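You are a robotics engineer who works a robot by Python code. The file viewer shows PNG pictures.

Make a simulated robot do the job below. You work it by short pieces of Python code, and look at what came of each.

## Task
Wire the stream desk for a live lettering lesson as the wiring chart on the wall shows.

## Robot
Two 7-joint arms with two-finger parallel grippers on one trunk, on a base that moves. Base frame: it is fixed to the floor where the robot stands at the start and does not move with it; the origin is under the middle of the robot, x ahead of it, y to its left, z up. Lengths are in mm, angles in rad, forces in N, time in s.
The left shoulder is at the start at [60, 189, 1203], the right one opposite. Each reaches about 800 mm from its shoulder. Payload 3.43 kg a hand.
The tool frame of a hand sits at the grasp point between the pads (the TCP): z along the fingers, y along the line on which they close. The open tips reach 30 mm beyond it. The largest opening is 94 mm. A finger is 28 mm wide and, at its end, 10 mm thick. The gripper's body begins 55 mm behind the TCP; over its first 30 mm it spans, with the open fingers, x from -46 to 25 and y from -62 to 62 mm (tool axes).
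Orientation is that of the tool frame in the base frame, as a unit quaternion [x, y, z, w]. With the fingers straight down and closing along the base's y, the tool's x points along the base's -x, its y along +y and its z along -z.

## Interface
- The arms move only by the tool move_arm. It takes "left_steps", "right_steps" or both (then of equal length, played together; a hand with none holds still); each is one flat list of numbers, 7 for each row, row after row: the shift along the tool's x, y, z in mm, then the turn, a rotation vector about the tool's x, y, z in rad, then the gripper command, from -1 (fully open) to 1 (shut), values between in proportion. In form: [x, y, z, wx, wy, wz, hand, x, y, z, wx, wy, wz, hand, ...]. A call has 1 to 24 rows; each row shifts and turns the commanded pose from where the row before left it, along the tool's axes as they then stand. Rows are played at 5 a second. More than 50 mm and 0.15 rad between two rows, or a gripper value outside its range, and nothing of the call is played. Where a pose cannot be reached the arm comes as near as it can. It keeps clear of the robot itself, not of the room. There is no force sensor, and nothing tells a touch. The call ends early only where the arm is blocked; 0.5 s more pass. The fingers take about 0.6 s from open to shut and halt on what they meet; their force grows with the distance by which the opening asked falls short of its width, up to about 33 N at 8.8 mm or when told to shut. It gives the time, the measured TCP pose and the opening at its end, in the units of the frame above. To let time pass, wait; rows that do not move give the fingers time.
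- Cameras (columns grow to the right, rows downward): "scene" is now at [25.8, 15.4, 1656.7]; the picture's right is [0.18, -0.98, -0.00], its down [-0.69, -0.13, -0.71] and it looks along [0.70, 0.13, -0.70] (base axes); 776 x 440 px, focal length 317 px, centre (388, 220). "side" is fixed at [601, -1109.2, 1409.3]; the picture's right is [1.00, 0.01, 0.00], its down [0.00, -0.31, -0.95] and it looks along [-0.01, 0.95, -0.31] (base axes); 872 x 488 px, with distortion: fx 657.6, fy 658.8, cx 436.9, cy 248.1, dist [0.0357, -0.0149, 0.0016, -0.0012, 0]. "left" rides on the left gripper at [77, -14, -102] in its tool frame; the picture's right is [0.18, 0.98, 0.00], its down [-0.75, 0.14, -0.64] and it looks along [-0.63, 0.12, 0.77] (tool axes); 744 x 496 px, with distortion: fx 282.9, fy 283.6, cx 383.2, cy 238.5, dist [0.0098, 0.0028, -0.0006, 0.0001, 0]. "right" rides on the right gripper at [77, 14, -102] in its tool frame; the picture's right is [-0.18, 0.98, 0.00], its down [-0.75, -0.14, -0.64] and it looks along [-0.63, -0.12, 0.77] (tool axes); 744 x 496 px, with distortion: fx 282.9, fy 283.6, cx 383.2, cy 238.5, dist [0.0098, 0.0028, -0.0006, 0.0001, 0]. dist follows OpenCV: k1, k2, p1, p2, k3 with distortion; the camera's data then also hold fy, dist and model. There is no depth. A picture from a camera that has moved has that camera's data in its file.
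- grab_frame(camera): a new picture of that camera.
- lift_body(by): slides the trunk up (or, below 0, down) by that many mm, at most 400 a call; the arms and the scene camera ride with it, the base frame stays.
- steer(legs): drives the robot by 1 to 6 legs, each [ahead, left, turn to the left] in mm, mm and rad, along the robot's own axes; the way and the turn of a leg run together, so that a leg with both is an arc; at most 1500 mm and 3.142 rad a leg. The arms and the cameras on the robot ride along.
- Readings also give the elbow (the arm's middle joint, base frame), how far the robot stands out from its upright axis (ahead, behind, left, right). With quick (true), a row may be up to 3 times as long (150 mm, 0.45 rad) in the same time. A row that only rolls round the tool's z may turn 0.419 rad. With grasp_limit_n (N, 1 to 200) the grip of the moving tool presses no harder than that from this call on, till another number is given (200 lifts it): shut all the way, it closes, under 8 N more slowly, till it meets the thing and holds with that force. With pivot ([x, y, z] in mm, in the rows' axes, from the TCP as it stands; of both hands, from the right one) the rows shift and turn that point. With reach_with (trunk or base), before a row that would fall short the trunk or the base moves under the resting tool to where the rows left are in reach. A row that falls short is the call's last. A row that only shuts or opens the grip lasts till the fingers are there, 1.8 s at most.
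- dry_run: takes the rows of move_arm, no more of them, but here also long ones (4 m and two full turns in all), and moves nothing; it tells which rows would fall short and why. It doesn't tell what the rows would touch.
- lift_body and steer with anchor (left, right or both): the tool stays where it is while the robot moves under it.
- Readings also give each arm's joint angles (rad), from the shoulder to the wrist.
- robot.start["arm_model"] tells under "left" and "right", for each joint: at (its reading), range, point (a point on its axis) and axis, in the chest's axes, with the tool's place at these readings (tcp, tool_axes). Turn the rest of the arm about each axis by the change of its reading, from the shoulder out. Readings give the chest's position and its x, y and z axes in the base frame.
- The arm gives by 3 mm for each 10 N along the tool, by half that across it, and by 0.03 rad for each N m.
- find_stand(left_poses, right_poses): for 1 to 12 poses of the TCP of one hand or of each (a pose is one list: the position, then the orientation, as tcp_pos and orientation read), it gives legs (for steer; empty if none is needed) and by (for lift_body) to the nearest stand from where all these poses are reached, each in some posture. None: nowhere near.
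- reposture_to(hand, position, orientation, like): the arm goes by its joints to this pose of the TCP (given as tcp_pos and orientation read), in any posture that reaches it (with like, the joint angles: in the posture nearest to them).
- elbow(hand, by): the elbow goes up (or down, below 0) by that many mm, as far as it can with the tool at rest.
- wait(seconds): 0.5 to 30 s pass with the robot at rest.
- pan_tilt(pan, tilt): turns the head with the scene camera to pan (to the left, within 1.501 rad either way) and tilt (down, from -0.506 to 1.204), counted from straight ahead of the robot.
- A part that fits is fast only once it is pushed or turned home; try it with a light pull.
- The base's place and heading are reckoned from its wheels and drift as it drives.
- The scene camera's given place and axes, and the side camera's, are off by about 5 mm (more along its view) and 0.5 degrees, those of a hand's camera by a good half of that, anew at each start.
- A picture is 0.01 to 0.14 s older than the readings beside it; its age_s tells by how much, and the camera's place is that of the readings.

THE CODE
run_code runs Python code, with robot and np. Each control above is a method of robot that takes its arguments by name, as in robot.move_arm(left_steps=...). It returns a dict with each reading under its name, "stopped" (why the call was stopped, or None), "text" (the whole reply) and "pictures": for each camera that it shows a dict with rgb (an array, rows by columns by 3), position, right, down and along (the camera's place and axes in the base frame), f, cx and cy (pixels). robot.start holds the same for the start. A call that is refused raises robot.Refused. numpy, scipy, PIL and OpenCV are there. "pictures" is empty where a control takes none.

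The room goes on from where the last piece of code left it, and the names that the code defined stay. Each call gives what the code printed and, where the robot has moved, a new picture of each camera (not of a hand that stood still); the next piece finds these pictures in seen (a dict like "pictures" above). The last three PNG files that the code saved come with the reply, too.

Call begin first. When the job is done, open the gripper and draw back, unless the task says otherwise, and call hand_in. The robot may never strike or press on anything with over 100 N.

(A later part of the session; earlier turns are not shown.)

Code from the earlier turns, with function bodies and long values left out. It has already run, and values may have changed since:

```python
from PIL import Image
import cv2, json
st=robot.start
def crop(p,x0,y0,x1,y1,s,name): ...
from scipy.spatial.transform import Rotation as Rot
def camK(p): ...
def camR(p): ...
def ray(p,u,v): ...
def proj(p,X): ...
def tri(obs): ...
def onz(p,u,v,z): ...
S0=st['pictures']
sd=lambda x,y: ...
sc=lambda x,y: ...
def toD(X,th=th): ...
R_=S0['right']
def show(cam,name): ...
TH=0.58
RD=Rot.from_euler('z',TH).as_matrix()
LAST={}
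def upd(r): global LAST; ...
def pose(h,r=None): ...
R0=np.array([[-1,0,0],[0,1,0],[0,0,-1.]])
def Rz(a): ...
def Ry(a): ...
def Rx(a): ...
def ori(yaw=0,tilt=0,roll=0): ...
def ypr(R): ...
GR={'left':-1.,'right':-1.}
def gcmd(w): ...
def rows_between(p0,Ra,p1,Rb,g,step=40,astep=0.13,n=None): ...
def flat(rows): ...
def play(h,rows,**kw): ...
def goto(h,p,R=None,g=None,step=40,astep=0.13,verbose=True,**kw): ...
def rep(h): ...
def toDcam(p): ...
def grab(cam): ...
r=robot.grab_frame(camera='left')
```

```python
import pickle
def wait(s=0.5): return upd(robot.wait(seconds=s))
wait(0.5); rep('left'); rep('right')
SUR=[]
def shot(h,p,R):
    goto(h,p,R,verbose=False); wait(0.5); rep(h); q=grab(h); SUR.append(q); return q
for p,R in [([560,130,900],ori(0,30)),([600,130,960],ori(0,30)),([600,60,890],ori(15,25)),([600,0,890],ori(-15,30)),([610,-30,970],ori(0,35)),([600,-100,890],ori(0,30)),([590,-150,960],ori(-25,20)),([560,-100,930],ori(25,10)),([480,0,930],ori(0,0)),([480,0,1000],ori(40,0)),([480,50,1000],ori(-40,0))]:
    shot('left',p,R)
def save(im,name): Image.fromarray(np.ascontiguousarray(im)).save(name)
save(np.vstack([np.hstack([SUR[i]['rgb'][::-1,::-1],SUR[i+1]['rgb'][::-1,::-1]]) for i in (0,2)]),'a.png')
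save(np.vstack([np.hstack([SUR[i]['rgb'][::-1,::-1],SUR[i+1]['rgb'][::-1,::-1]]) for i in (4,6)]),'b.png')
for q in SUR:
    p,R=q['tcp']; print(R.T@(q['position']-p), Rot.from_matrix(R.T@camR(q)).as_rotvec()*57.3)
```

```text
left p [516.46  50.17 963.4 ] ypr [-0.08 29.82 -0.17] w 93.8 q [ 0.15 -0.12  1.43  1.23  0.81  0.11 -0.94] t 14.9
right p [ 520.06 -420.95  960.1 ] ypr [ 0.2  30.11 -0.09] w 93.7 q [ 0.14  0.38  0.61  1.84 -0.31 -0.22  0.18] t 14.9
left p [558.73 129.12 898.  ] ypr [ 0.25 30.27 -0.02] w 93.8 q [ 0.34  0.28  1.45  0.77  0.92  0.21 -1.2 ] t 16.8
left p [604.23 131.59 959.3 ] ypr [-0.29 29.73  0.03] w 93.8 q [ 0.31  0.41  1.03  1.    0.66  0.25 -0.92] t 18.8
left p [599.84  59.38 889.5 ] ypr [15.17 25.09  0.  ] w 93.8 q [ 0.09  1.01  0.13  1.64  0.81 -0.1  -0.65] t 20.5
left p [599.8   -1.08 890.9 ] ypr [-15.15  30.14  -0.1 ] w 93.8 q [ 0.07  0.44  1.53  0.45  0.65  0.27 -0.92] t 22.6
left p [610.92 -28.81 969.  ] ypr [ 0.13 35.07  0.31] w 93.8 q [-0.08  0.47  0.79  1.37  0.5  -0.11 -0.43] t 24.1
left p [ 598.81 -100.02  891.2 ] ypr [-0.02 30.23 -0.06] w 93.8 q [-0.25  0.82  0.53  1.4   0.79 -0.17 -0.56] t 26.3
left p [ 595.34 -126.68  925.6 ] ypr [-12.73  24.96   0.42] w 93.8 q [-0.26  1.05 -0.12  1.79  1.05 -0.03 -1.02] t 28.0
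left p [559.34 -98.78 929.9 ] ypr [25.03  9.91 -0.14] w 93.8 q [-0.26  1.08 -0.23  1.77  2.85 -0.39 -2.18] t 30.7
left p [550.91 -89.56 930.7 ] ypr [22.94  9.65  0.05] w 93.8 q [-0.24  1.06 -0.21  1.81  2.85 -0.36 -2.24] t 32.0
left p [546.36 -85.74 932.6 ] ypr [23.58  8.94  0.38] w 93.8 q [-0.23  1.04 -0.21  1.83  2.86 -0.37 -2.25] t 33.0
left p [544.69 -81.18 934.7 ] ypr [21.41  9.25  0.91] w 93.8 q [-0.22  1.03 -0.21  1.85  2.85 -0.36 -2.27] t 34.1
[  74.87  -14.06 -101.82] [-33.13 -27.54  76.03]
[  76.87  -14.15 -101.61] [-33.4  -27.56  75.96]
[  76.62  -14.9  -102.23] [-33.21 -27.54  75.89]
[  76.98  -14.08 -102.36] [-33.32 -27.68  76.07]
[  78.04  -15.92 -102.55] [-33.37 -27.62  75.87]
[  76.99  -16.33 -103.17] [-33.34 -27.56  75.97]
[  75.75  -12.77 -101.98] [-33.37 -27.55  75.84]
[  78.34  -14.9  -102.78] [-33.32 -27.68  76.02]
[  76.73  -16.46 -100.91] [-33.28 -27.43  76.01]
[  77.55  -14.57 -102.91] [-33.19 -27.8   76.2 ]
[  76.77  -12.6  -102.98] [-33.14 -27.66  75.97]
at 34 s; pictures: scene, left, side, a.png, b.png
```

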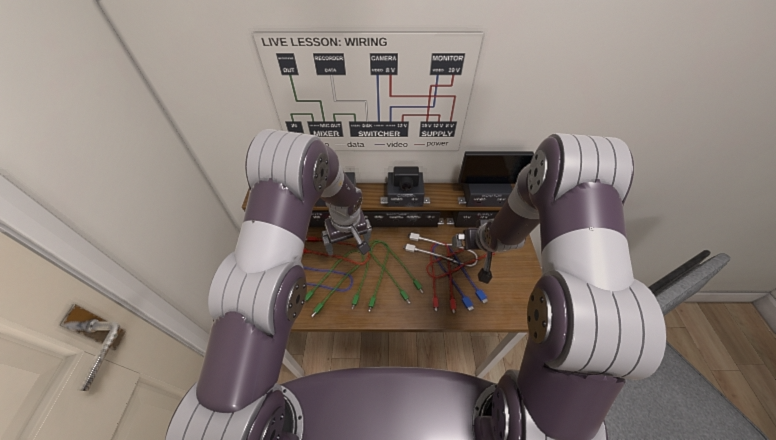

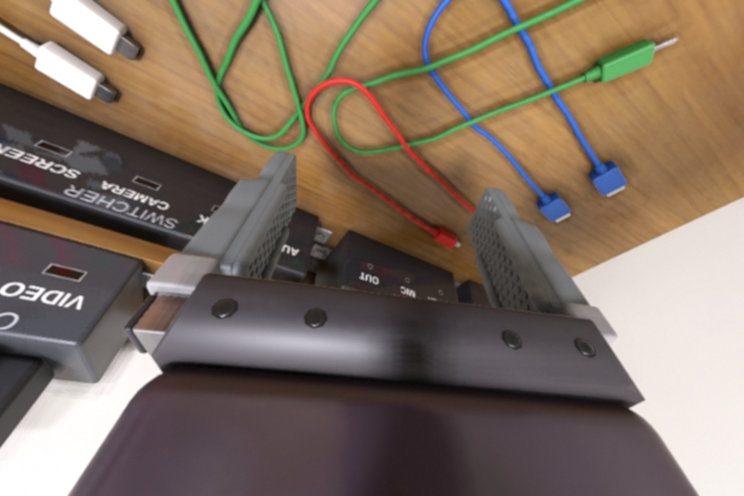

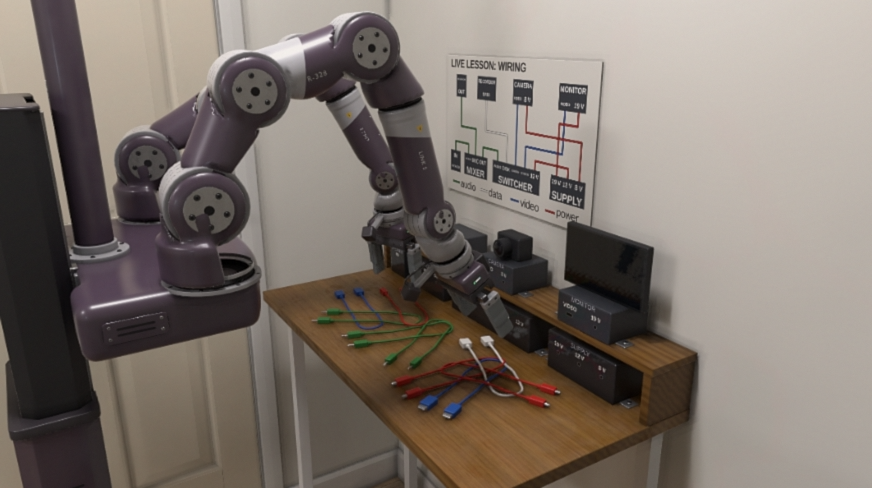

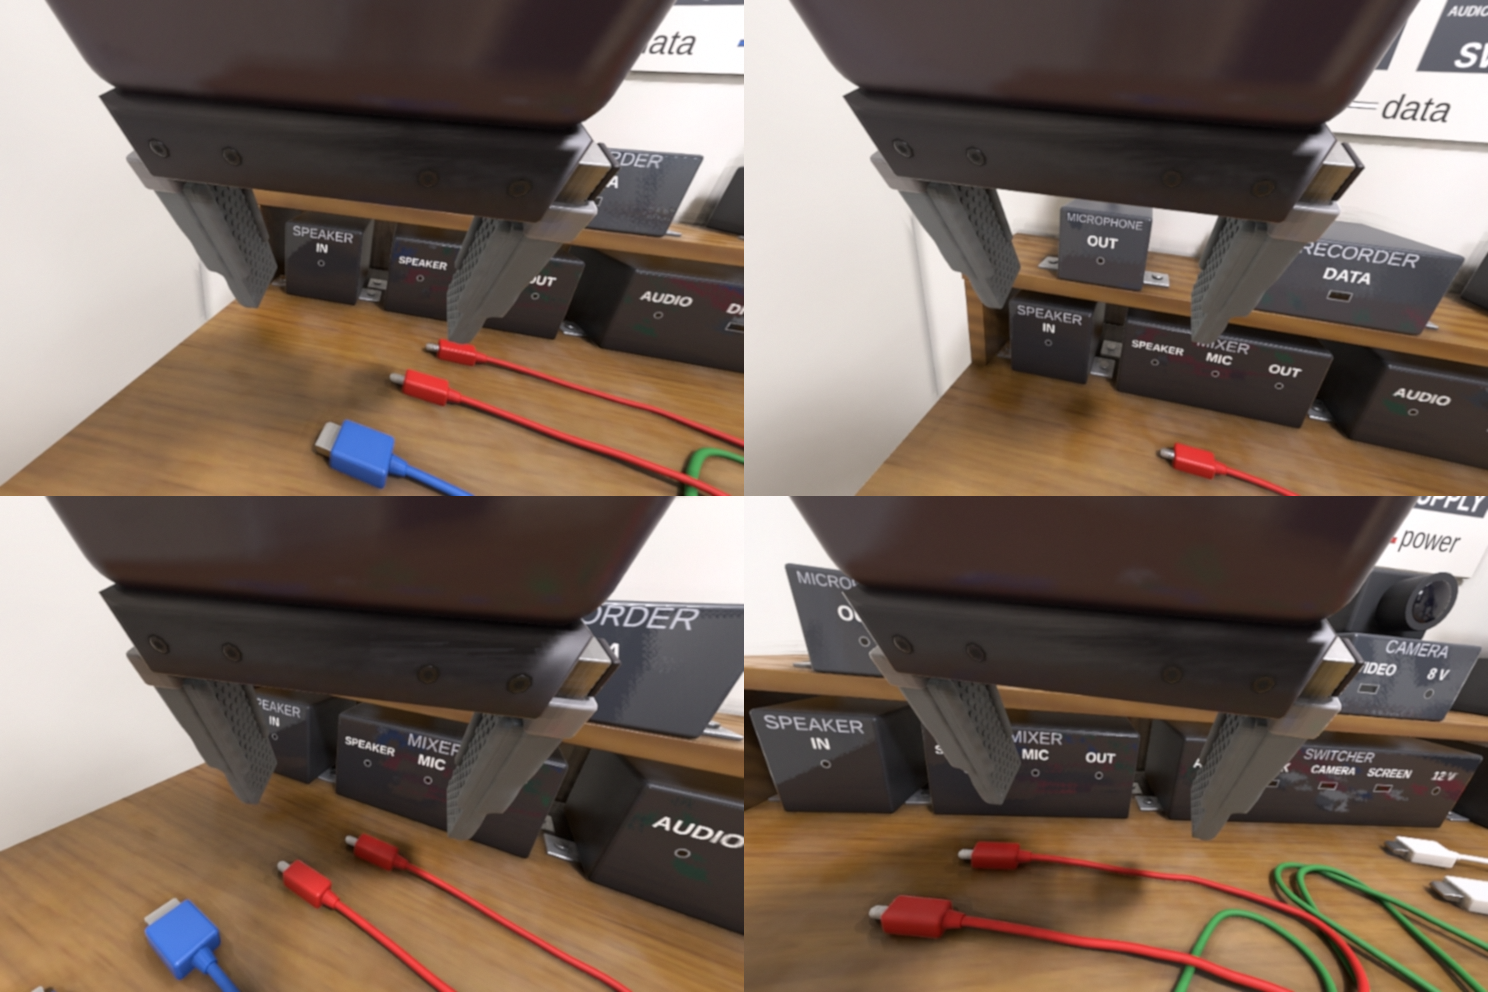

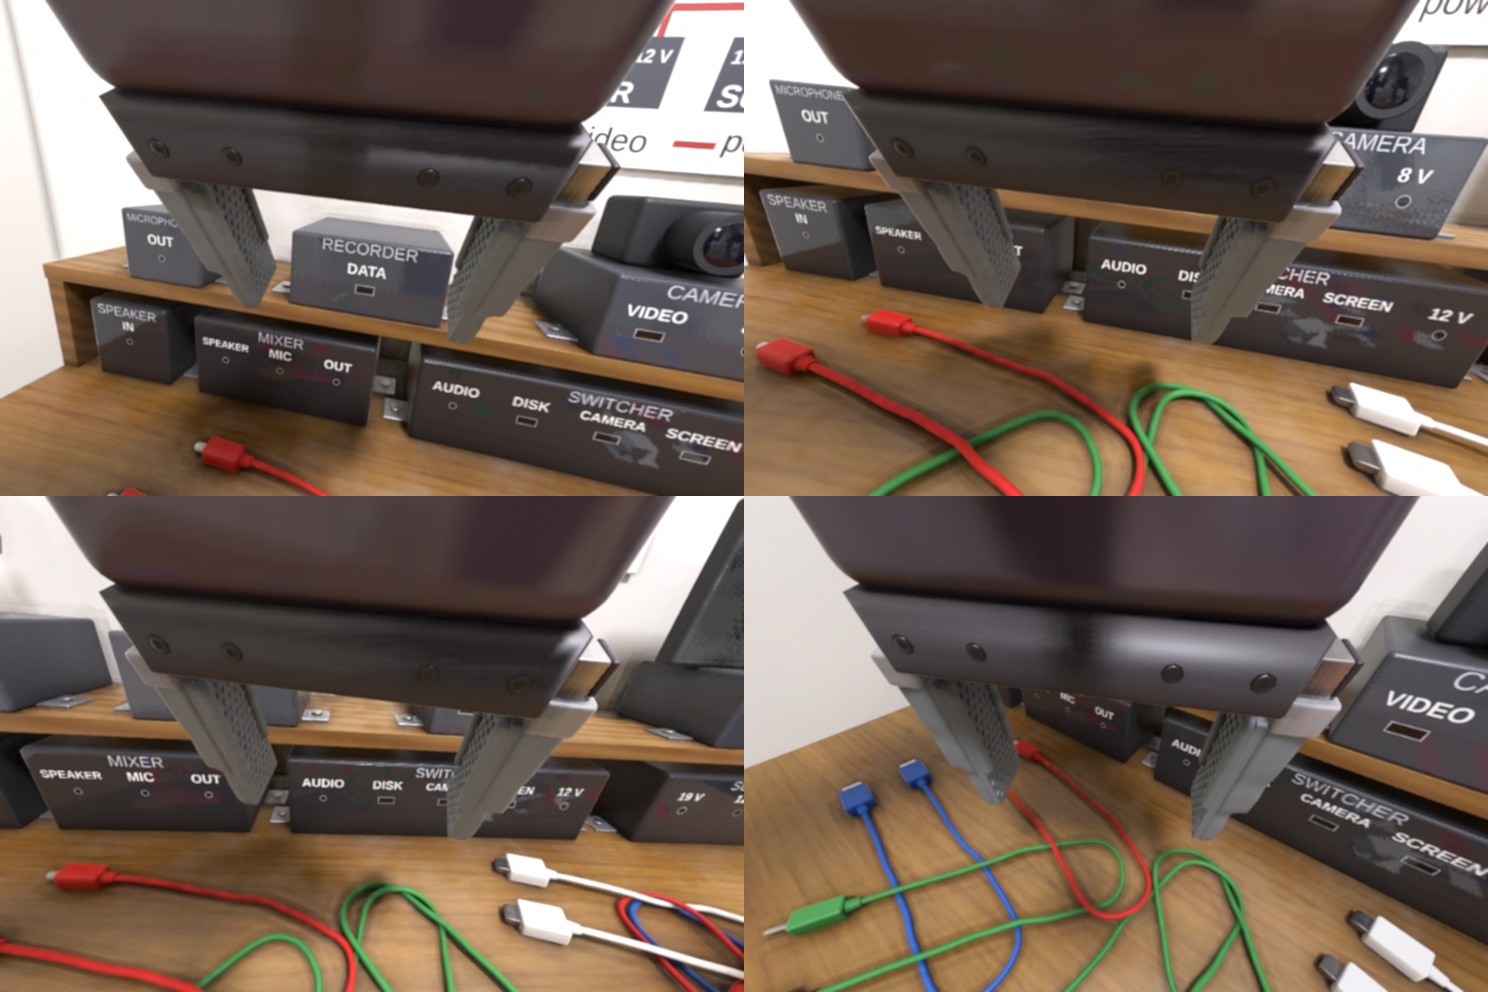

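```python
AM=st['arm_model']
def fk_chest(h,q,full=False):
    m=AM[h]; R=np.eye(3); t=np.zeros(3); pts=[];axs=[]
    for i in range(7):
        a=np.array(m['axis'][i]);a=a/np.linalg.norm(a); p=np.array(m['point'][i])
        pts.append(R@p+t); axs.append(R@a)
        Ri=cv2.Rodrigues(a*(q[i]-m['at'][i]))[0]
        t=t+R@(p-Ri@p); R=R@Ri
    P=R@np.array(m['tcp'])+t; Rt=R@np.array(m['tool_axes']).T
    return (P,Rt,np.array(pts),np.array(axs)) if full else (P,Rt)
def chest(r=None):
    r=r or LAST
    return RD.T@np.array(r['chest position']), RD.T@np.array(r['chest axes']).T
def fk(h,q,r=None):
    c,C=chest(r); P,R=fk_chest(h,q); return c+C@P, C@R
for h in('left','right'):
    P,R=fk(h,LAST[h+'_joint angles']); print(P,ypr(R),pose(h)[0],ypr(pose(h)[1]))
print(chest())
p0,Ra=pose('left')
d=robot.dry_run(left_steps=flat(rows_between(p0,Ra,np.array([480,50,1000.]),ori(-40,0),-1)))
print(d)
r=upd(robot.reposture_to(hand='left',position=list(RD@np.array([480,0,1000.])),orientation=list(Rot.from_matrix(RD@ori(0,10)).as_quat()),like=[0,0.6,0.3,1.7,0,0.4,0]))
print(r['text']); rep('left')
```

```text
[543.05 -79.32 937.16] [21.43  9.3   0.84] [544.69 -81.18 934.7 ] [21.41  9.25  0.91]
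[ 519.7  -421.58  962.33] [ 0.11 30.24 -0.1 ] [ 520.76 -422.24  959.7 ] [ 0.1  30.01 -0.03]
(array([  36.  , -187.01, 1199.1 ]), array([[ 1.,  0.,  0.],
       [-0.,  1., -0.],
       [-0.,  0.,  1.]]))
{'stopped': None, 'text': 'left hand would fall short: row 1, 2, 3, 4, 5, 6, 7, 8, 9 (row 1: joint 5 at its end (1 is at the shoulder); short by 12.0 mm and 0.087 rad; another posture of the arm reaches the last pose; with reach_with the robot looks for a place from which the rows are in reach)', 'left hand would fall short': 'row 1, 2, 3, 4, 5, 6, 7, 8, 9 (row 1: joint 5 at its end (1 is at the shoulder); short by 12.0 mm and 0.087 rad; another posture of the arm reaches the last pose; with reach_with the robot looks for a place from which the rows are in reach)', 'pictures': {}}
t: 37.6
left_tcp_pos: [401.4, 264.8, 1001.1]
left_orientation: [-0.285, 0.954, 0.024, 0.085]
left_grip_width: 93.8
left_joint angles: [0.002, 0.552, 0.058, 2.093, 0.007, 0.262, -0.005]
left_elbow: [247.7, 164.9, 1434.5]
right_tcp_pos: [666.3, -68.3, 960.9]
right_orientation: [-0.278, 0.925, 0.074, 0.247]
right_grip_width: 93.7
right_joint angles: [0.138, 0.482, 0.478, 1.923, -0.262, -0.271, 0.129]
right_elbow: [486.3, -167.7, 1391.5]
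trunk travel left (down, up): [-762.0, 228.0]
robot x, y, heading: [127.7, -144.4, 0.582]
stands out: [515.0, 249.0, 255.0, 296.0]
chest position: [132.7, -136.7, 1187.6]
chest axes: [[0.8374, 0.5466, -0.0018], [-0.5466, 0.8374, 0.0002], [0.0016, 0.0008, 1.0]]
head pan, tilt: [-0.002, 0.899]
left p [ 480.87    1.52 1001.1 ] ypr [ 0.02 10.14 -0.15] w 93.8 q [ 0.    0.55  0.06  2.09  0.01  0.26 -0.01] t 37.6
at 38 s; pictures: scene, left, side
```

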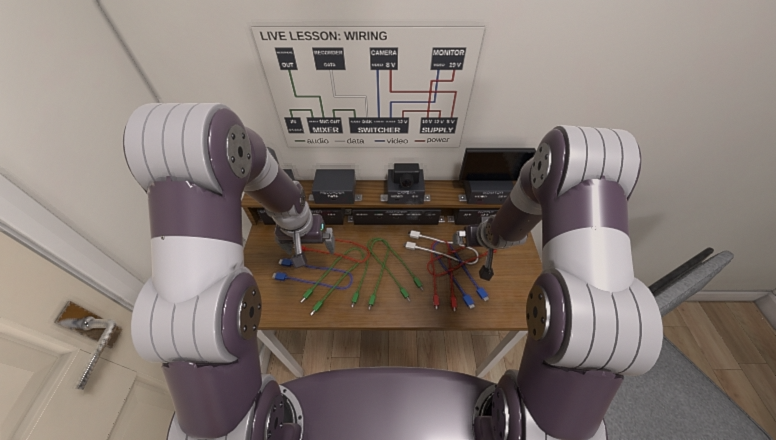

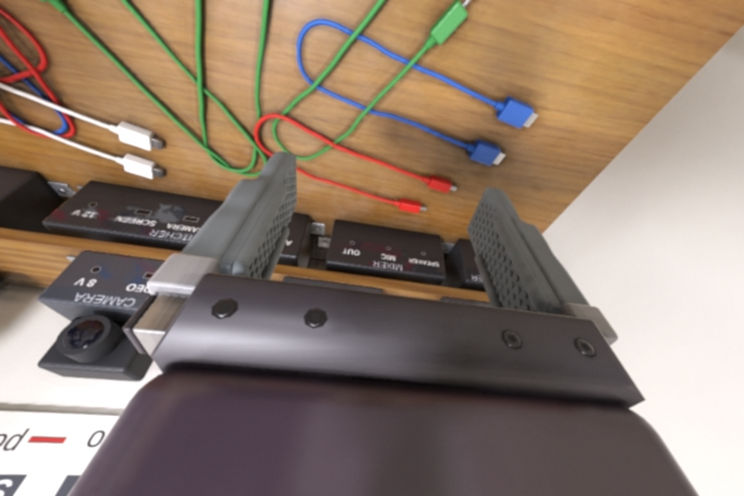

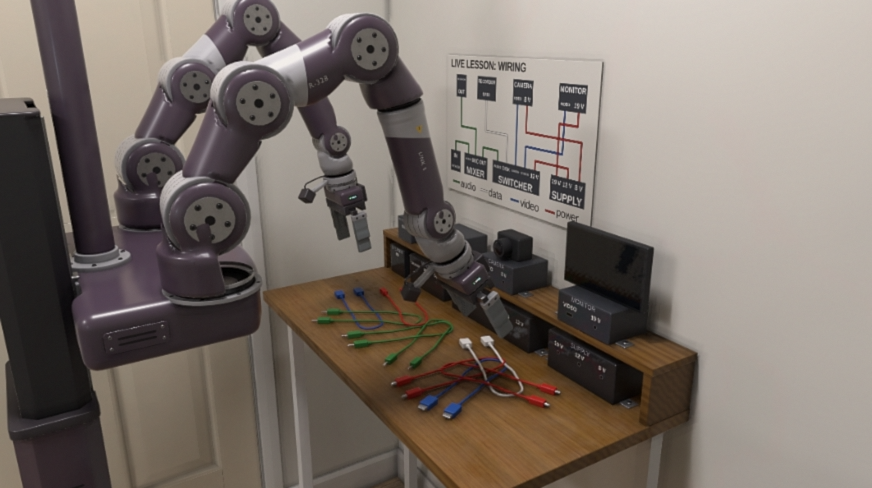

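```python
CMD={}
STDK=set(st.keys())|{'left joints allow a turn about the tool\'s z of','right joints allow a turn about the tool\'s z of'}
class Short(Exception): pass
def sync(h): CMD[h]=pose(h)
def apply_rows(h,rows):
    p,R=CMD[h]; p=p.copy()
    for r_ in rows:
        p=p+R@np.array(r_[:3]); R=R@Rot.from_rotvec(r_[3:6]).as_matrix()
    CMD[h]=(p,R)
def play(h,rows,**kw):
    for i in range(0,len(rows),24):
        r=upd(robot.move_arm(**{h+'_steps':flat(rows[i:i+24])},**kw))
        apply_rows(h,rows[i:i+24])
        ex={k:v for k,v in r.items() if k not in STDK}
        if r['stopped'] or ex:
            print('NOTE',r['stopped'],ex)
            if r['stopped'] or 'short' in str(ex):
                sync(h); rep(h); raise Short()
    return r
def goto(h,p,R=None,g=None,step=40,astep=0.13,verbose=True,**kw):
    p0,Ra=CMD[h]
    if g is not None: GR[h]=g
    p=np.array(p,float); R=Ra if R is None else R
    r=play(h,rows_between(p0,Ra,p,R,GR[h],step,astep),**kw)
    if verbose: rep(h)
    return r
def rep(h):
    p,R=pose(h); print(h,'p',p,'err',p-CMD[h][0],'ypr',ypr(R),'w',LAST[h+'_grip_width'],'q',np.array(LAST[h+'_joint angles']),'t',LAST['t'])
def repost(h,p,R,like):
    r=upd(robot.reposture_to(hand=h,position=[float(x) for x in RD@np.array(p,float)],orientation=[float(x) for x in Rot.from_matrix(RD@R).as_quat()],like=[float(x) for x in like]))
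    CMD[h]=(np.array(p,float),R); rep(h); return r
CMD['left']=(np.array([480,0,1000.]),ori(0,10)); sync('right')
for p,R in [([480,0,930],ori(0,0)),([500,30,990],ori(40,0)),([500,0,990],ori(-40,0)),([560,-100,940],ori(-10,0)),([520,50,1000],ori(0,0))]:
    shot('left',p,R)
repost('right',[520,-400,1000],ori(0,0),[0,0.6,0.3,1.7,0,0.4,0])
for p,R in [([520,-400,1000],ori(0,0)),([540,-400,940],ori(40,0)),([540,-430,940],ori(-40,0)),([520,-280,940],ori(0,0)),([600,-280,900],ori(0,25)),([610,-280,980],ori(0,25)),([610,-400,980],ori(-15,25)),([610,-500,980],ori(0,25)),([600,-500,900],ori(0,25)),([600,-400,900],ori(10,25))]:
    shot('right',p,R)
save(np.vstack([np.hstack([SUR[i]['rgb'][::-1,::-1],SUR[i+1]['rgb'][::-1,::-1]]) for i in (-4,-2)]),'a.png')
save(np.vstack([np.hstack([SUR[i]['rgb'][::-1,::-1],SUR[i+1]['rgb'][::-1,::-1]]) for i in (-8,-6)]),'b.png')
```

```text
left p [480.82   1.07 930.9 ] err [0.82 1.07 0.9 ] ypr [ 0.12  0.11 -0.03] w 93.8 q [0.   0.81 0.08 1.91 0.   0.34 0.  ] t 39.0
left p [500.19  30.82 991.2 ] err [0.19 0.82 1.2 ] ypr [39.77  0.09 -0.07] w 93.8 q [0.07 0.72 0.02 1.86 0.   0.54 0.62] t 41.1
left p [499.76   1.7  990.6 ] err [-0.24  1.7   0.6 ] ypr [-40.    -0.12   0.11] w 93.8 q [-0.    0.7   0.06  1.85 -0.    0.53 -0.69] t 44.1
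left p [ 561.1 -100.3  940.1] err [ 1.1 -0.3  0.1] ypr [-10.05  -0.14  -0.09] w 93.8 q [-0.21  0.99  0.01  1.5   0.    0.64  0.04] t 46.0
left p [ 519.99   48.82 1000.1 ] err [-0.01 -1.18  0.1 ] ypr [ 0.12 -0.03 -0.11] w 93.8 q [ 0.12  0.72  0.06  1.74  0.    0.62 -0.12] t 48.6
right p [ 520.25 -399.31 1000.2 ] err [0.25 0.69 0.2 ] ypr [-0.24  0.14  0.08] w 93.7 q [ 0.06  0.63  0.26  1.63  0.    0.62 -0.06] t 50.7
right p [ 520.25 -399.31 1000.2 ] err [0.25 0.69 0.2 ] ypr [-0.24  0.14  0.08] w 93.7 q [ 0.06  0.63  0.26  1.63  0.    0.62 -0.06] t 51.5
right p [ 540.82 -401.31  939.3 ] err [ 0.82 -1.31 -0.7 ] ypr [40.1  -0.12  0.23] w 93.7 q [ 0.05  0.81  0.28  1.49  0.01  0.56 -0.76] t 53.7
right p [ 539.89 -430.83  939.5 ] err [-0.11 -0.83 -0.5 ] ypr [-39.77  -0.11  -0.12] w 93.7 q [ 0.12  0.81  0.29  1.47 -0.    0.57  0.58] t 56.7
right p [ 519.68 -279.75  940.1 ] err [-0.32  0.25  0.1 ] ypr [ 0.12  0.04 -0.25] w 93.7 q [-0.23  0.77  0.32  1.51 -0.01  0.54  0.23] t 58.9
right p [ 601.06 -280.7   899.9 ] err [ 1.06 -0.7  -0.1 ] ypr [-0.05 24.92 -0.08] w 93.7 q [-0.23  0.72  0.75  1.15 -0.78  0.14  0.97] t 60.6
right p [ 610.51 -279.24  978.9 ] err [ 0.51  0.76 -1.1 ] ypr [-0.05 24.92 -0.08] w 93.7 q [-0.22  0.68  0.42  1.44 -0.47  0.2   0.67] t 62.1
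right p [ 611.46 -400.97  980.3 ] err [ 1.46 -0.97  0.3 ] ypr [-14.97  24.91  -0.03] w 93.7 q [ 0.    0.64  0.49  1.42 -0.58  0.2   0.81] t 63.7
right p [ 611.13 -502.01  982.9 ] err [ 1.13 -2.01  2.9 ] ypr [ 0.25 24.89  0.12] w 93.7 q [ 0.28  0.74  0.32  1.47  0.56  0.23 -0.81] t 65.4
right p [ 600.4  -502.15  901.  ] err [ 0.4  -2.15  1.  ] ypr [ 0.25 24.89  0.12] w 93.7 q [ 0.29  0.78  0.65  1.19  0.9   0.16 -1.16] t 67.1
right p [ 600.06 -400.67  900.1 ] err [ 0.06 -0.67  0.1 ] ypr [10.11 24.68 -0.12] w 93.7 q [ 0.09  0.68  0.79  1.17  0.95  0.13 -1.19] t 68.7
at 69 s; pictures: scene, right, left, side, a.png, b.png
```

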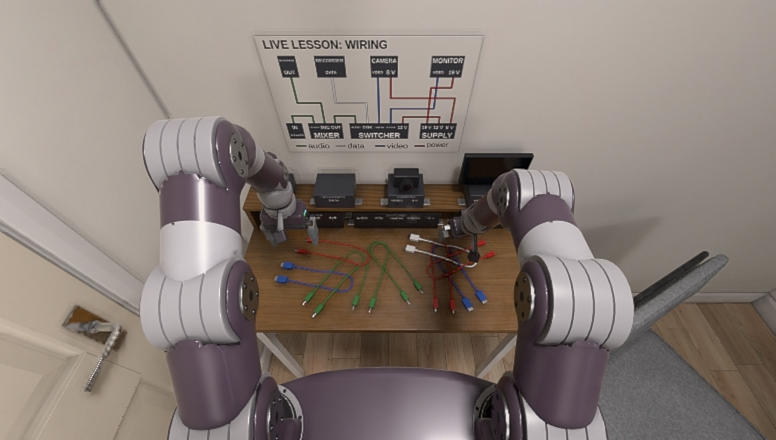

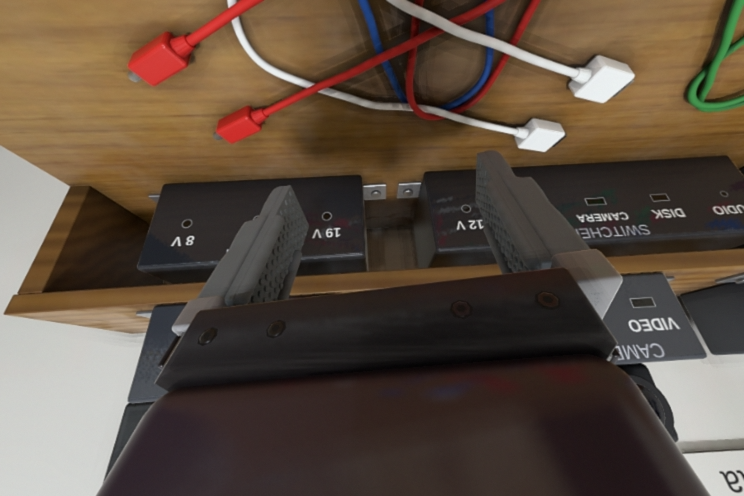

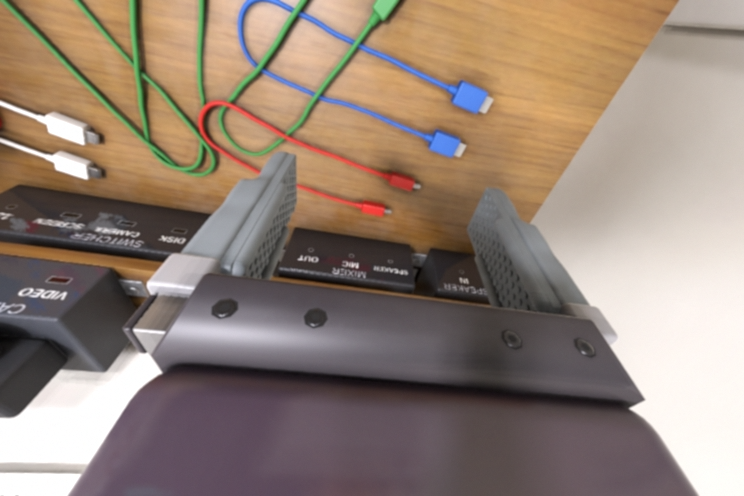

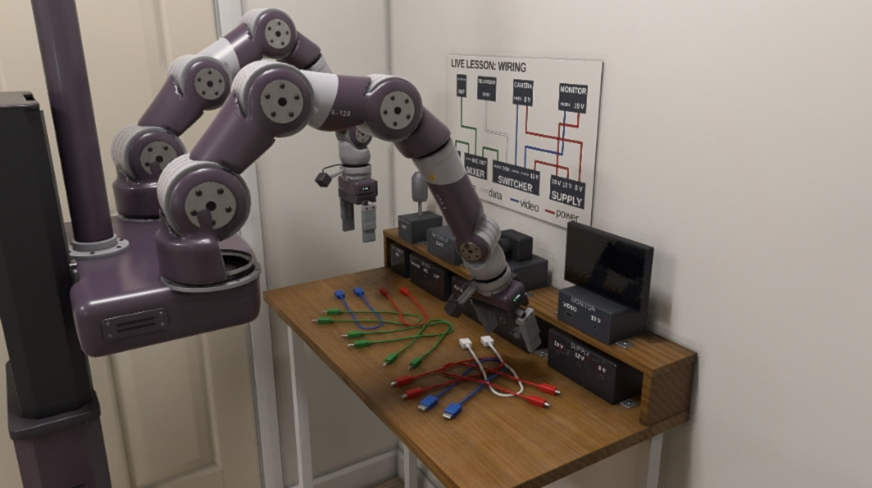

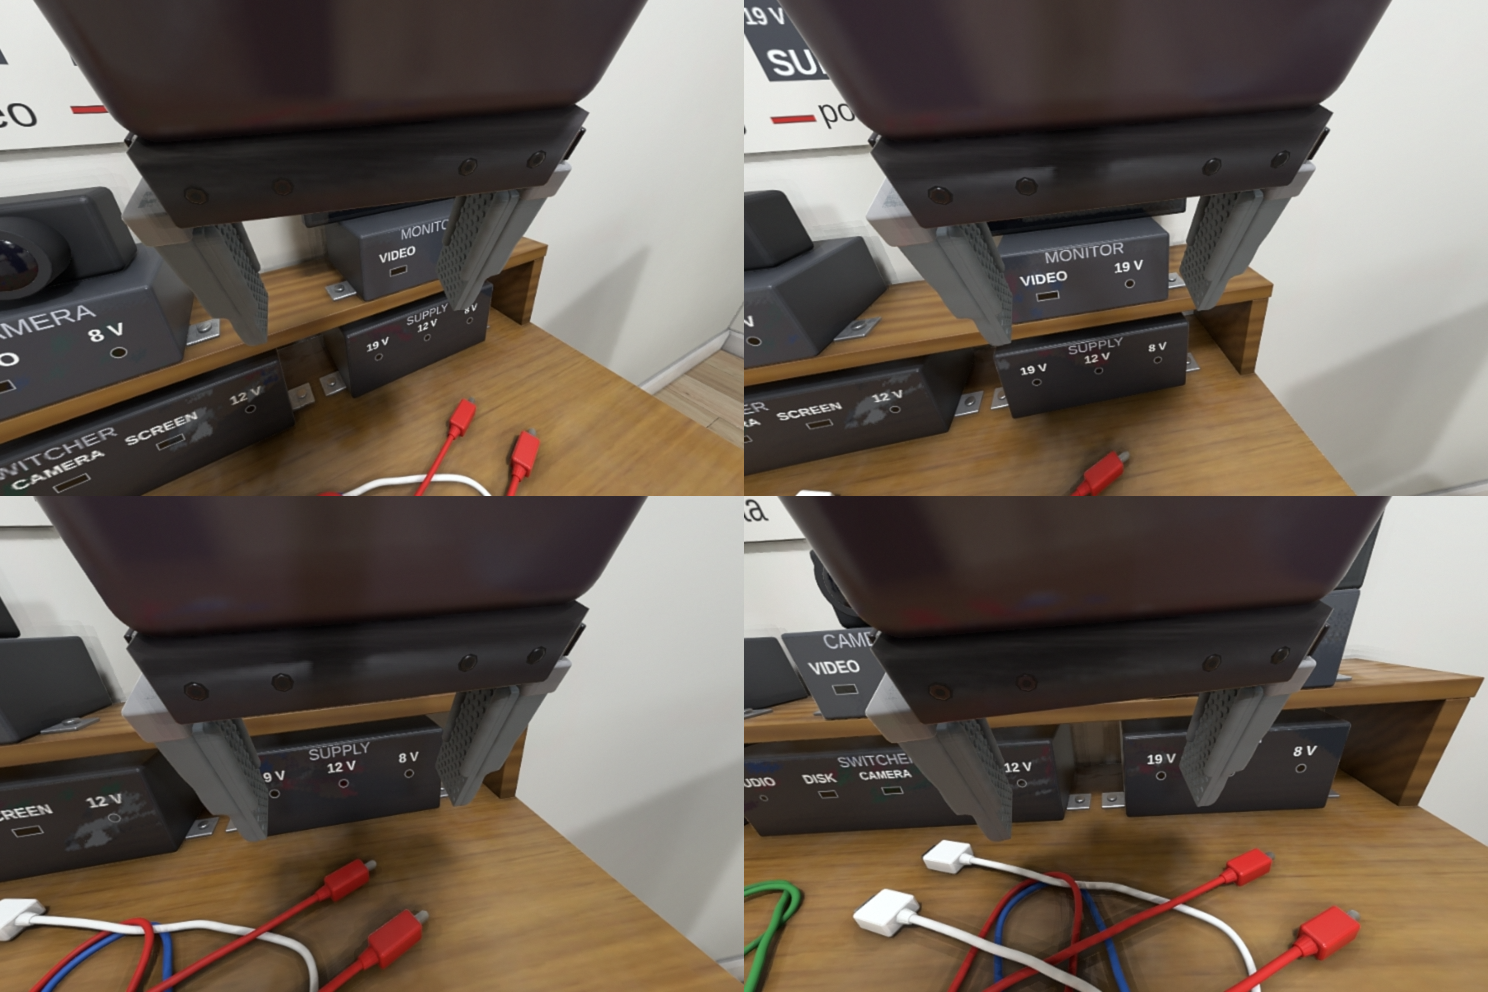

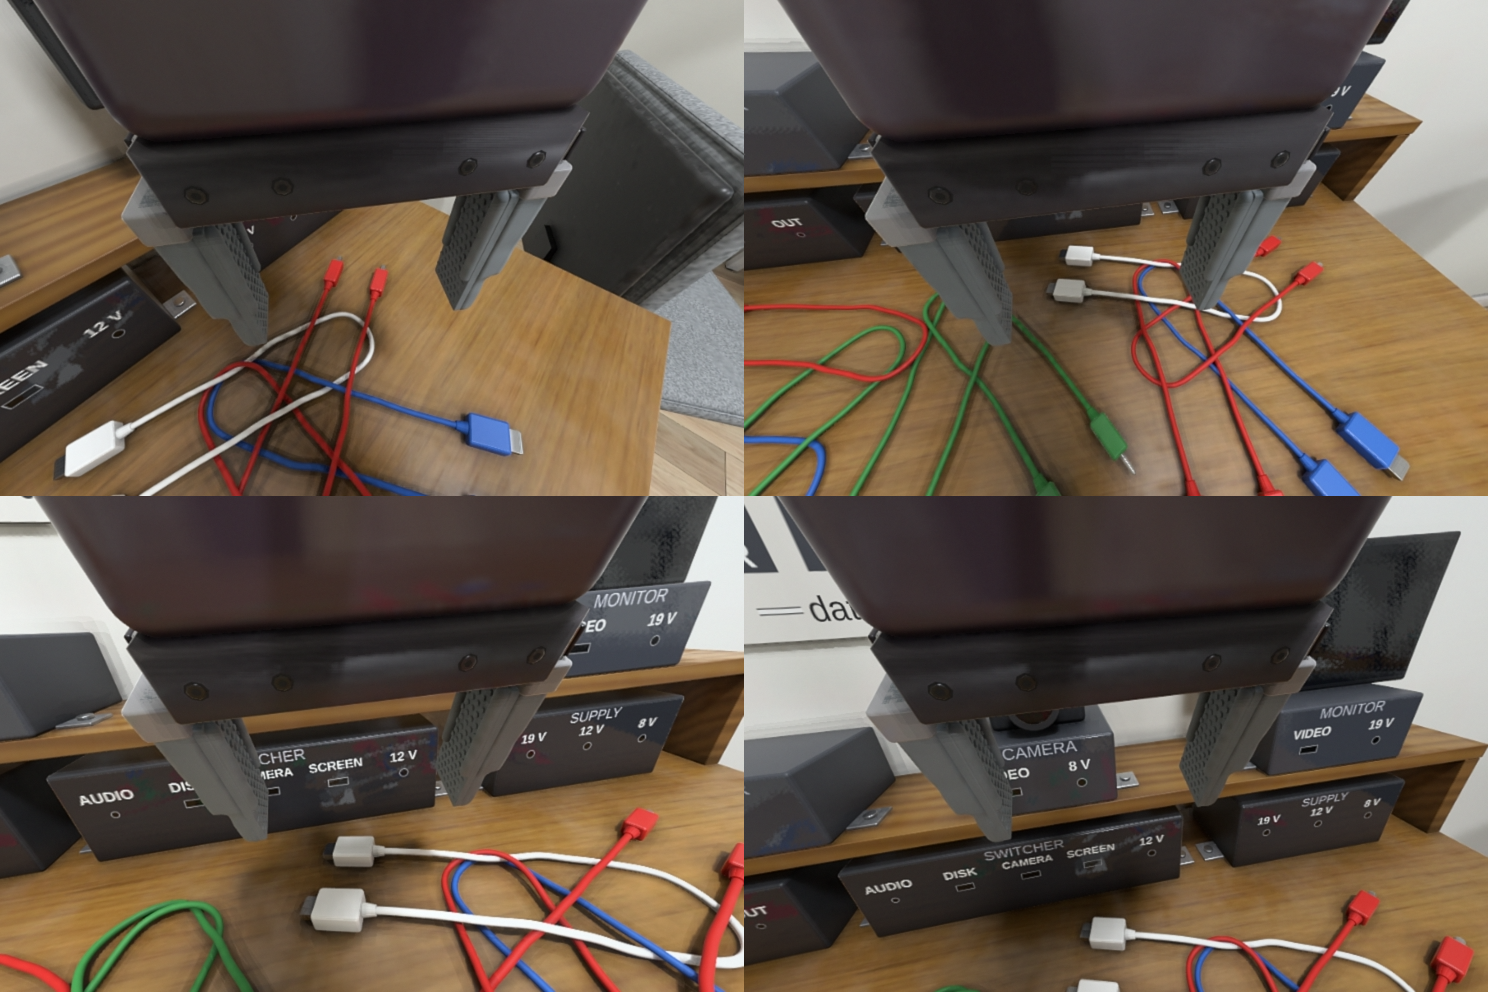

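```python
def f180(q,x,y): return (q,743-x%744,495-y%496)
n=len(SUR); print(n)
A=SUR
man={
'SPK_IN':[(0,321,263),(1,1048,342),(3,825,763),(4,129,341),(5,805,234)],
'MX_SPK':[(0,420,278),(1,1155,362),(2,367,762),(4,225,359),(6,78,791)],
'MX_MIC':[(1,1215,373),(2,427,779),(3,1035,772),(4,279,370),(6,145,792)],
'MX_OUT':[(0,535,296),(1,1279,386),(3,1099,775),(4,336,382),(6,208,794)],
'SW_AUD':[(0,658,315),(2,682,853),(4,452,405),(5,1121,284),(6,323,798)],
'SW_DISK':[(4,527,421),(6,386,800),(n-5,965,887),(n-1,828,794)],
'SW_CAM':[(4,606,438),(3,1327,786),(n-5,1031,874),(n-1,892,790)],
'SW_SCR':[(4,695,458),(5,1350,320),(n-6,338,781),(n-3,819,424)],
'SW_12':[(5,1439,335),(6,564,806),(n-6,404,772),(n-3,895,409),(n-2,114,818)],
'SU_19':[(n-6,530,754),(n-4,378,356),(n-3,1036,382),(n-1,1161,775)],
'SU_12':[(n-6,587,745),(n-4,427,337),(n-3,1098,370),(n-2,344,783)],
'SU_8':[(n-6,642,737),(n-3,1157,359),(n-2,409,773),(n-1,1300,768)],
'MIC':[(1,1100,260),(4,161,258),(5,820,137),(3,864,640)],
'REC':[(1,1339,296),(4,365,290)],
'CAM_V':[(4,649,335),(3,1368,689),(7,1407,731),(n-1,845,689)],
'CAM_8':[(5,1403,201),(n-5,1082,782),(n-4,119,352)],
'MON_V':[(n-5,1308,749),(n-4,398,270),(n-3,1047,296)],
'MON_19':[(n-6,655,640),(n-5,1375,740),(n-3,1129,283)]}
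SK={}
for k,o in man.items():
    X,e=tri([f180(A[i],x,y) for i,x,y in o]); SK[k]=X; print(k,X,np.abs(e).max())
def warp(p,O,U,V,w,h,interp=cv2.INTER_CUBIC):
    jj,ii=np.meshgrid(np.arange(w),np.arange(h))
    X=np.array(O,float)+jj[...,None]*np.array(U,float)+ii[...,None]*np.array(V,float)
    Xc=(X-p['position'])@camR(p); K,d=camK(p)
    z=Xc[...,2]; x=Xc[...,0]/z;y=Xc[...,1]/z; r2=x*x+y*y; f=1+d[0]*r2+d[1]*r2*r2
    xd=x*f+2*d[2]*x*y+d[3]*(r2+2*x*x); yd=y*f+d[2]*(r2+2*y*y)+2*d[3]*x*y
    u=K[0,0]*xd+K[0,2]; v=K[1,1]*yd+K[1,2]; u[z<1]=-10
    return cv2.remap(p['rgb'],u.astype('f4'),v.astype('f4'),interp)
def topview(p,x0,x1,y0,y1,z,s,grid=50):
    im=warp(p,[x1,y1,z],[0,-1/s,0],[-1/s,0,0],int((y1-y0)*s),int((x1-x0)*s)).copy()
    if grid:
        for y in np.arange(np.ceil(y0/grid)*grid,y1+1,grid):
            u=int(round((y1-y)*s)); cv2.putText(im,'%d'%y,(u+2,12),0,0.4,(255,255,0),1)
            for x in np.arange(np.ceil(x0/grid)*grid,x1+1,grid):
                v=int(round((x1-x)*s)); cv2.drawMarker(im,(u,v),(0,255,255),cv2.MARKER_CROSS,6,1)
        for x in np.arange(np.ceil(x0/grid)*grid,x1+1,grid):
            v=int(round((x1-x)*s)); cv2.putText(im,'%d'%x,(2,v-2),0,0.4,(255,255,0),1)
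    return im
save(topview(SUR[15],330,720,-250,300,805,2.5),'a.png')
save(topview(SUR[16],330,720,-680,-130,805,2.5),'b.png')
```

```text
26
SPK_IN [686.63 183.79 845.88] 1.5
MX_SPK [687.39  89.64 844.77] 1.2
MX_MIC [688.02  40.15 844.51] 1.8
MX_OUT [686.72  -9.85 844.86] 2.1
SW_AUD [ 686.01 -104.98  844.52] 1.6
SW_DISK [ 688.96 -161.34  840.96] 2.5
SW_CAM [ 687.92 -217.53  841.57] 1.9
SW_SCR [ 686.03 -272.51  842.48] 2.0
SW_12 [ 686.66 -326.93  841.29] 5.4
SU_19 [ 687.51 -442.34  839.11] 1.7
SU_12 [ 687.13 -497.51  838.13] 2.2
SU_8 [ 686.64 -553.03  838.36] 2.4
MIC [687.13 144.67 930.33] 1.8
REC [690.49 -25.89 927.17] 0.6
CAM_V [ 688.22 -218.17  927.55] 2.1
CAM_8 [ 684.59 -271.84  928.32] 2.6
MON_V [ 687.67 -465.36  924.1 ] 0.5
MON_19 [ 687.62 -529.61  923.58] 0.8
at 69 s; pictures: a.png, b.png
```

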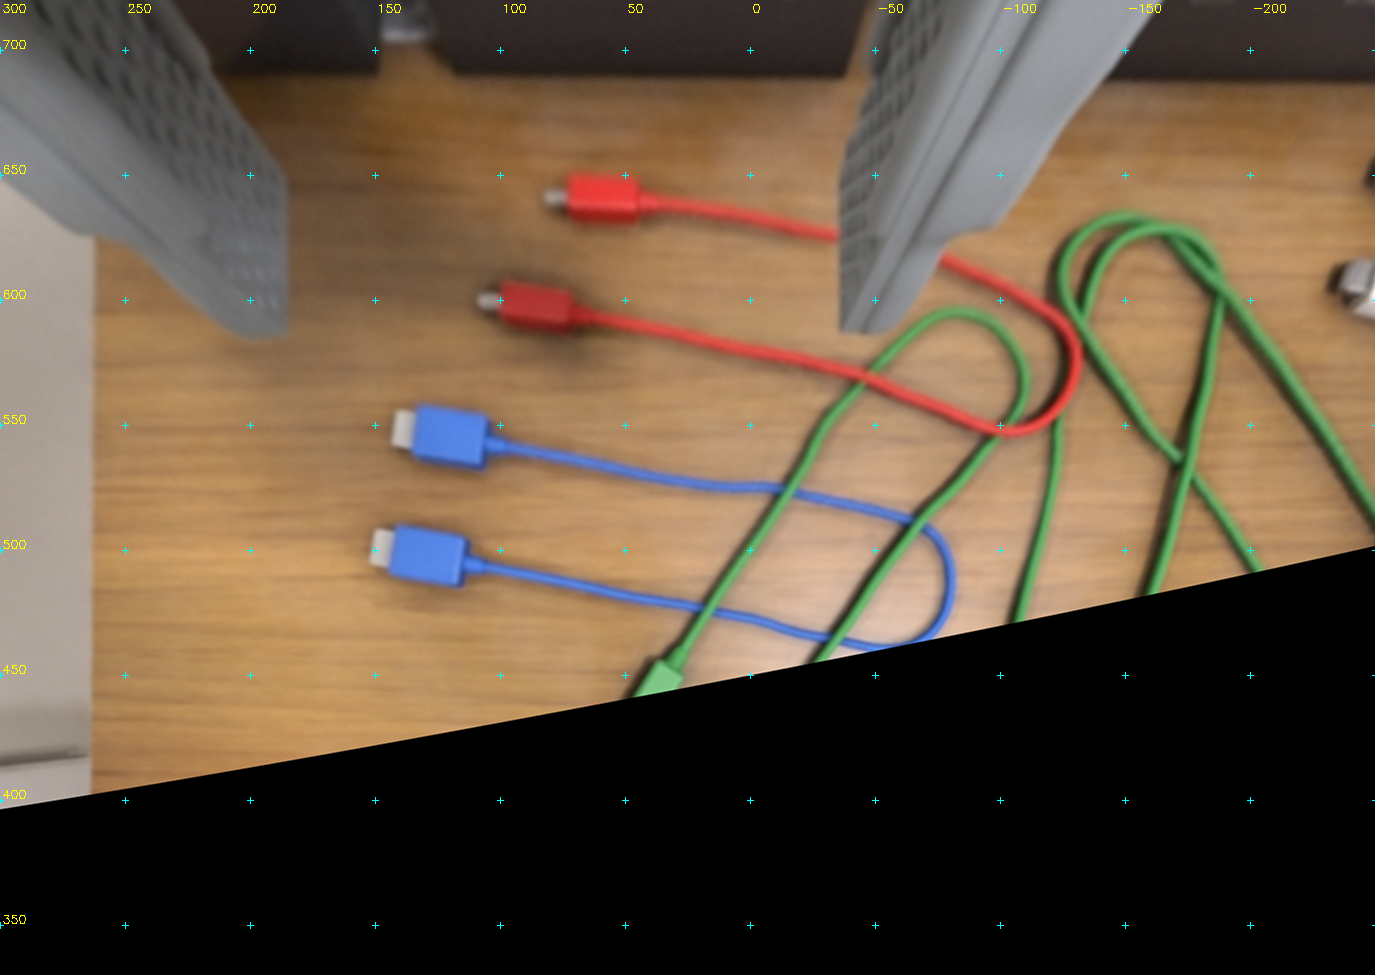

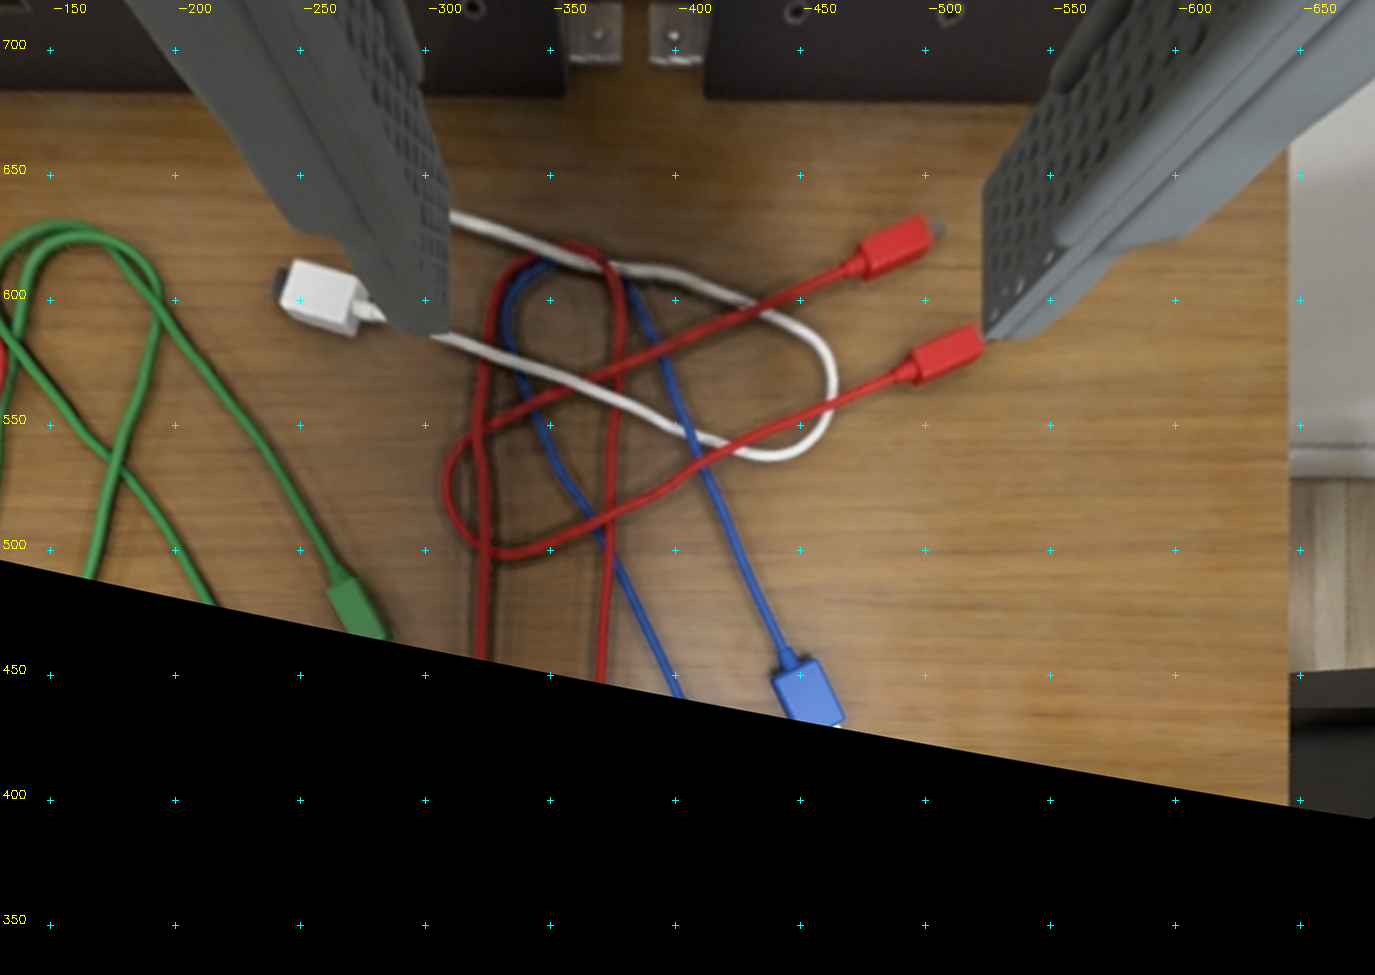

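```python
POLY={'left':[(70,496),(160,370),(120,328),(147,282),(170,252),(238,178),(258,172),(272,150),(298,150),(298,215),(275,282),(490,308),(466,232),(484,185),(505,187),(520,218),(540,225),(600,305),(620,335),(648,402),(744,496)],
'right':[(95,496),(165,392),(153,383),(170,325),(190,295),(243,222),(258,215),(273,184),(293,184),(310,225),(290,298),(502,272),(474,200),(475,150),(500,150),(515,175),(535,175),(590,248),(624,275),(610,320),(620,360),(705,496)]}
MASK={}
for h in POLY:
    m=np.full((496,744),255,np.uint8); cv2.fillPoly(m,[np.array(POLY[h],np.int32)],0); m[:2]=0;m[-2:]=0;m[:,:2]=0;m[:,-2:]=0
    MASK[h]=cv2.erode(m,np.ones((3,3),np.uint8))
def vis(q,X,rad=8):
    for dy in(-rad,0,rad):
        for dz in(-rad*.7,0,rad*.7):
            P=X+np.array([0,dy,dz])
            if (P-q['position'])@q['along']<20: return False
            u,v=proj(q,P)
            if not(0<=u<743 and 0<=v<495) or MASK[q['cam']][int(v),int(u)]==0: return False
    return True
def patch(q,X,half=15,s=6):
    return warp(q,X+np.array([0,half,half]),[0,-1/s,0],[0,0,-1/s],2*half*s+1,2*half*s+1)
rows=[]
for k,X in SK.items():
    c=sorted([(np.linalg.norm(X-q['position'])**2/(X[0]-q['position'][0]),i) for i,q in enumerate(SUR) if vis(q,X)])
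    ims=[]
    for _,i in c[:2]:
        im=patch(SUR[i],X,15,8).copy(); cv2.putText(im,'%s %d'%(k,i),(2,230),0,0.6,(255,255,0),1); ims.append(im)
    rows.append(np.hstack(ims))
save(np.vstack([np.hstack(rows[i:i+3]) for i in range(0,18,3)]),'a.png')
```

```text
at 69 s; pictures: a.png
```

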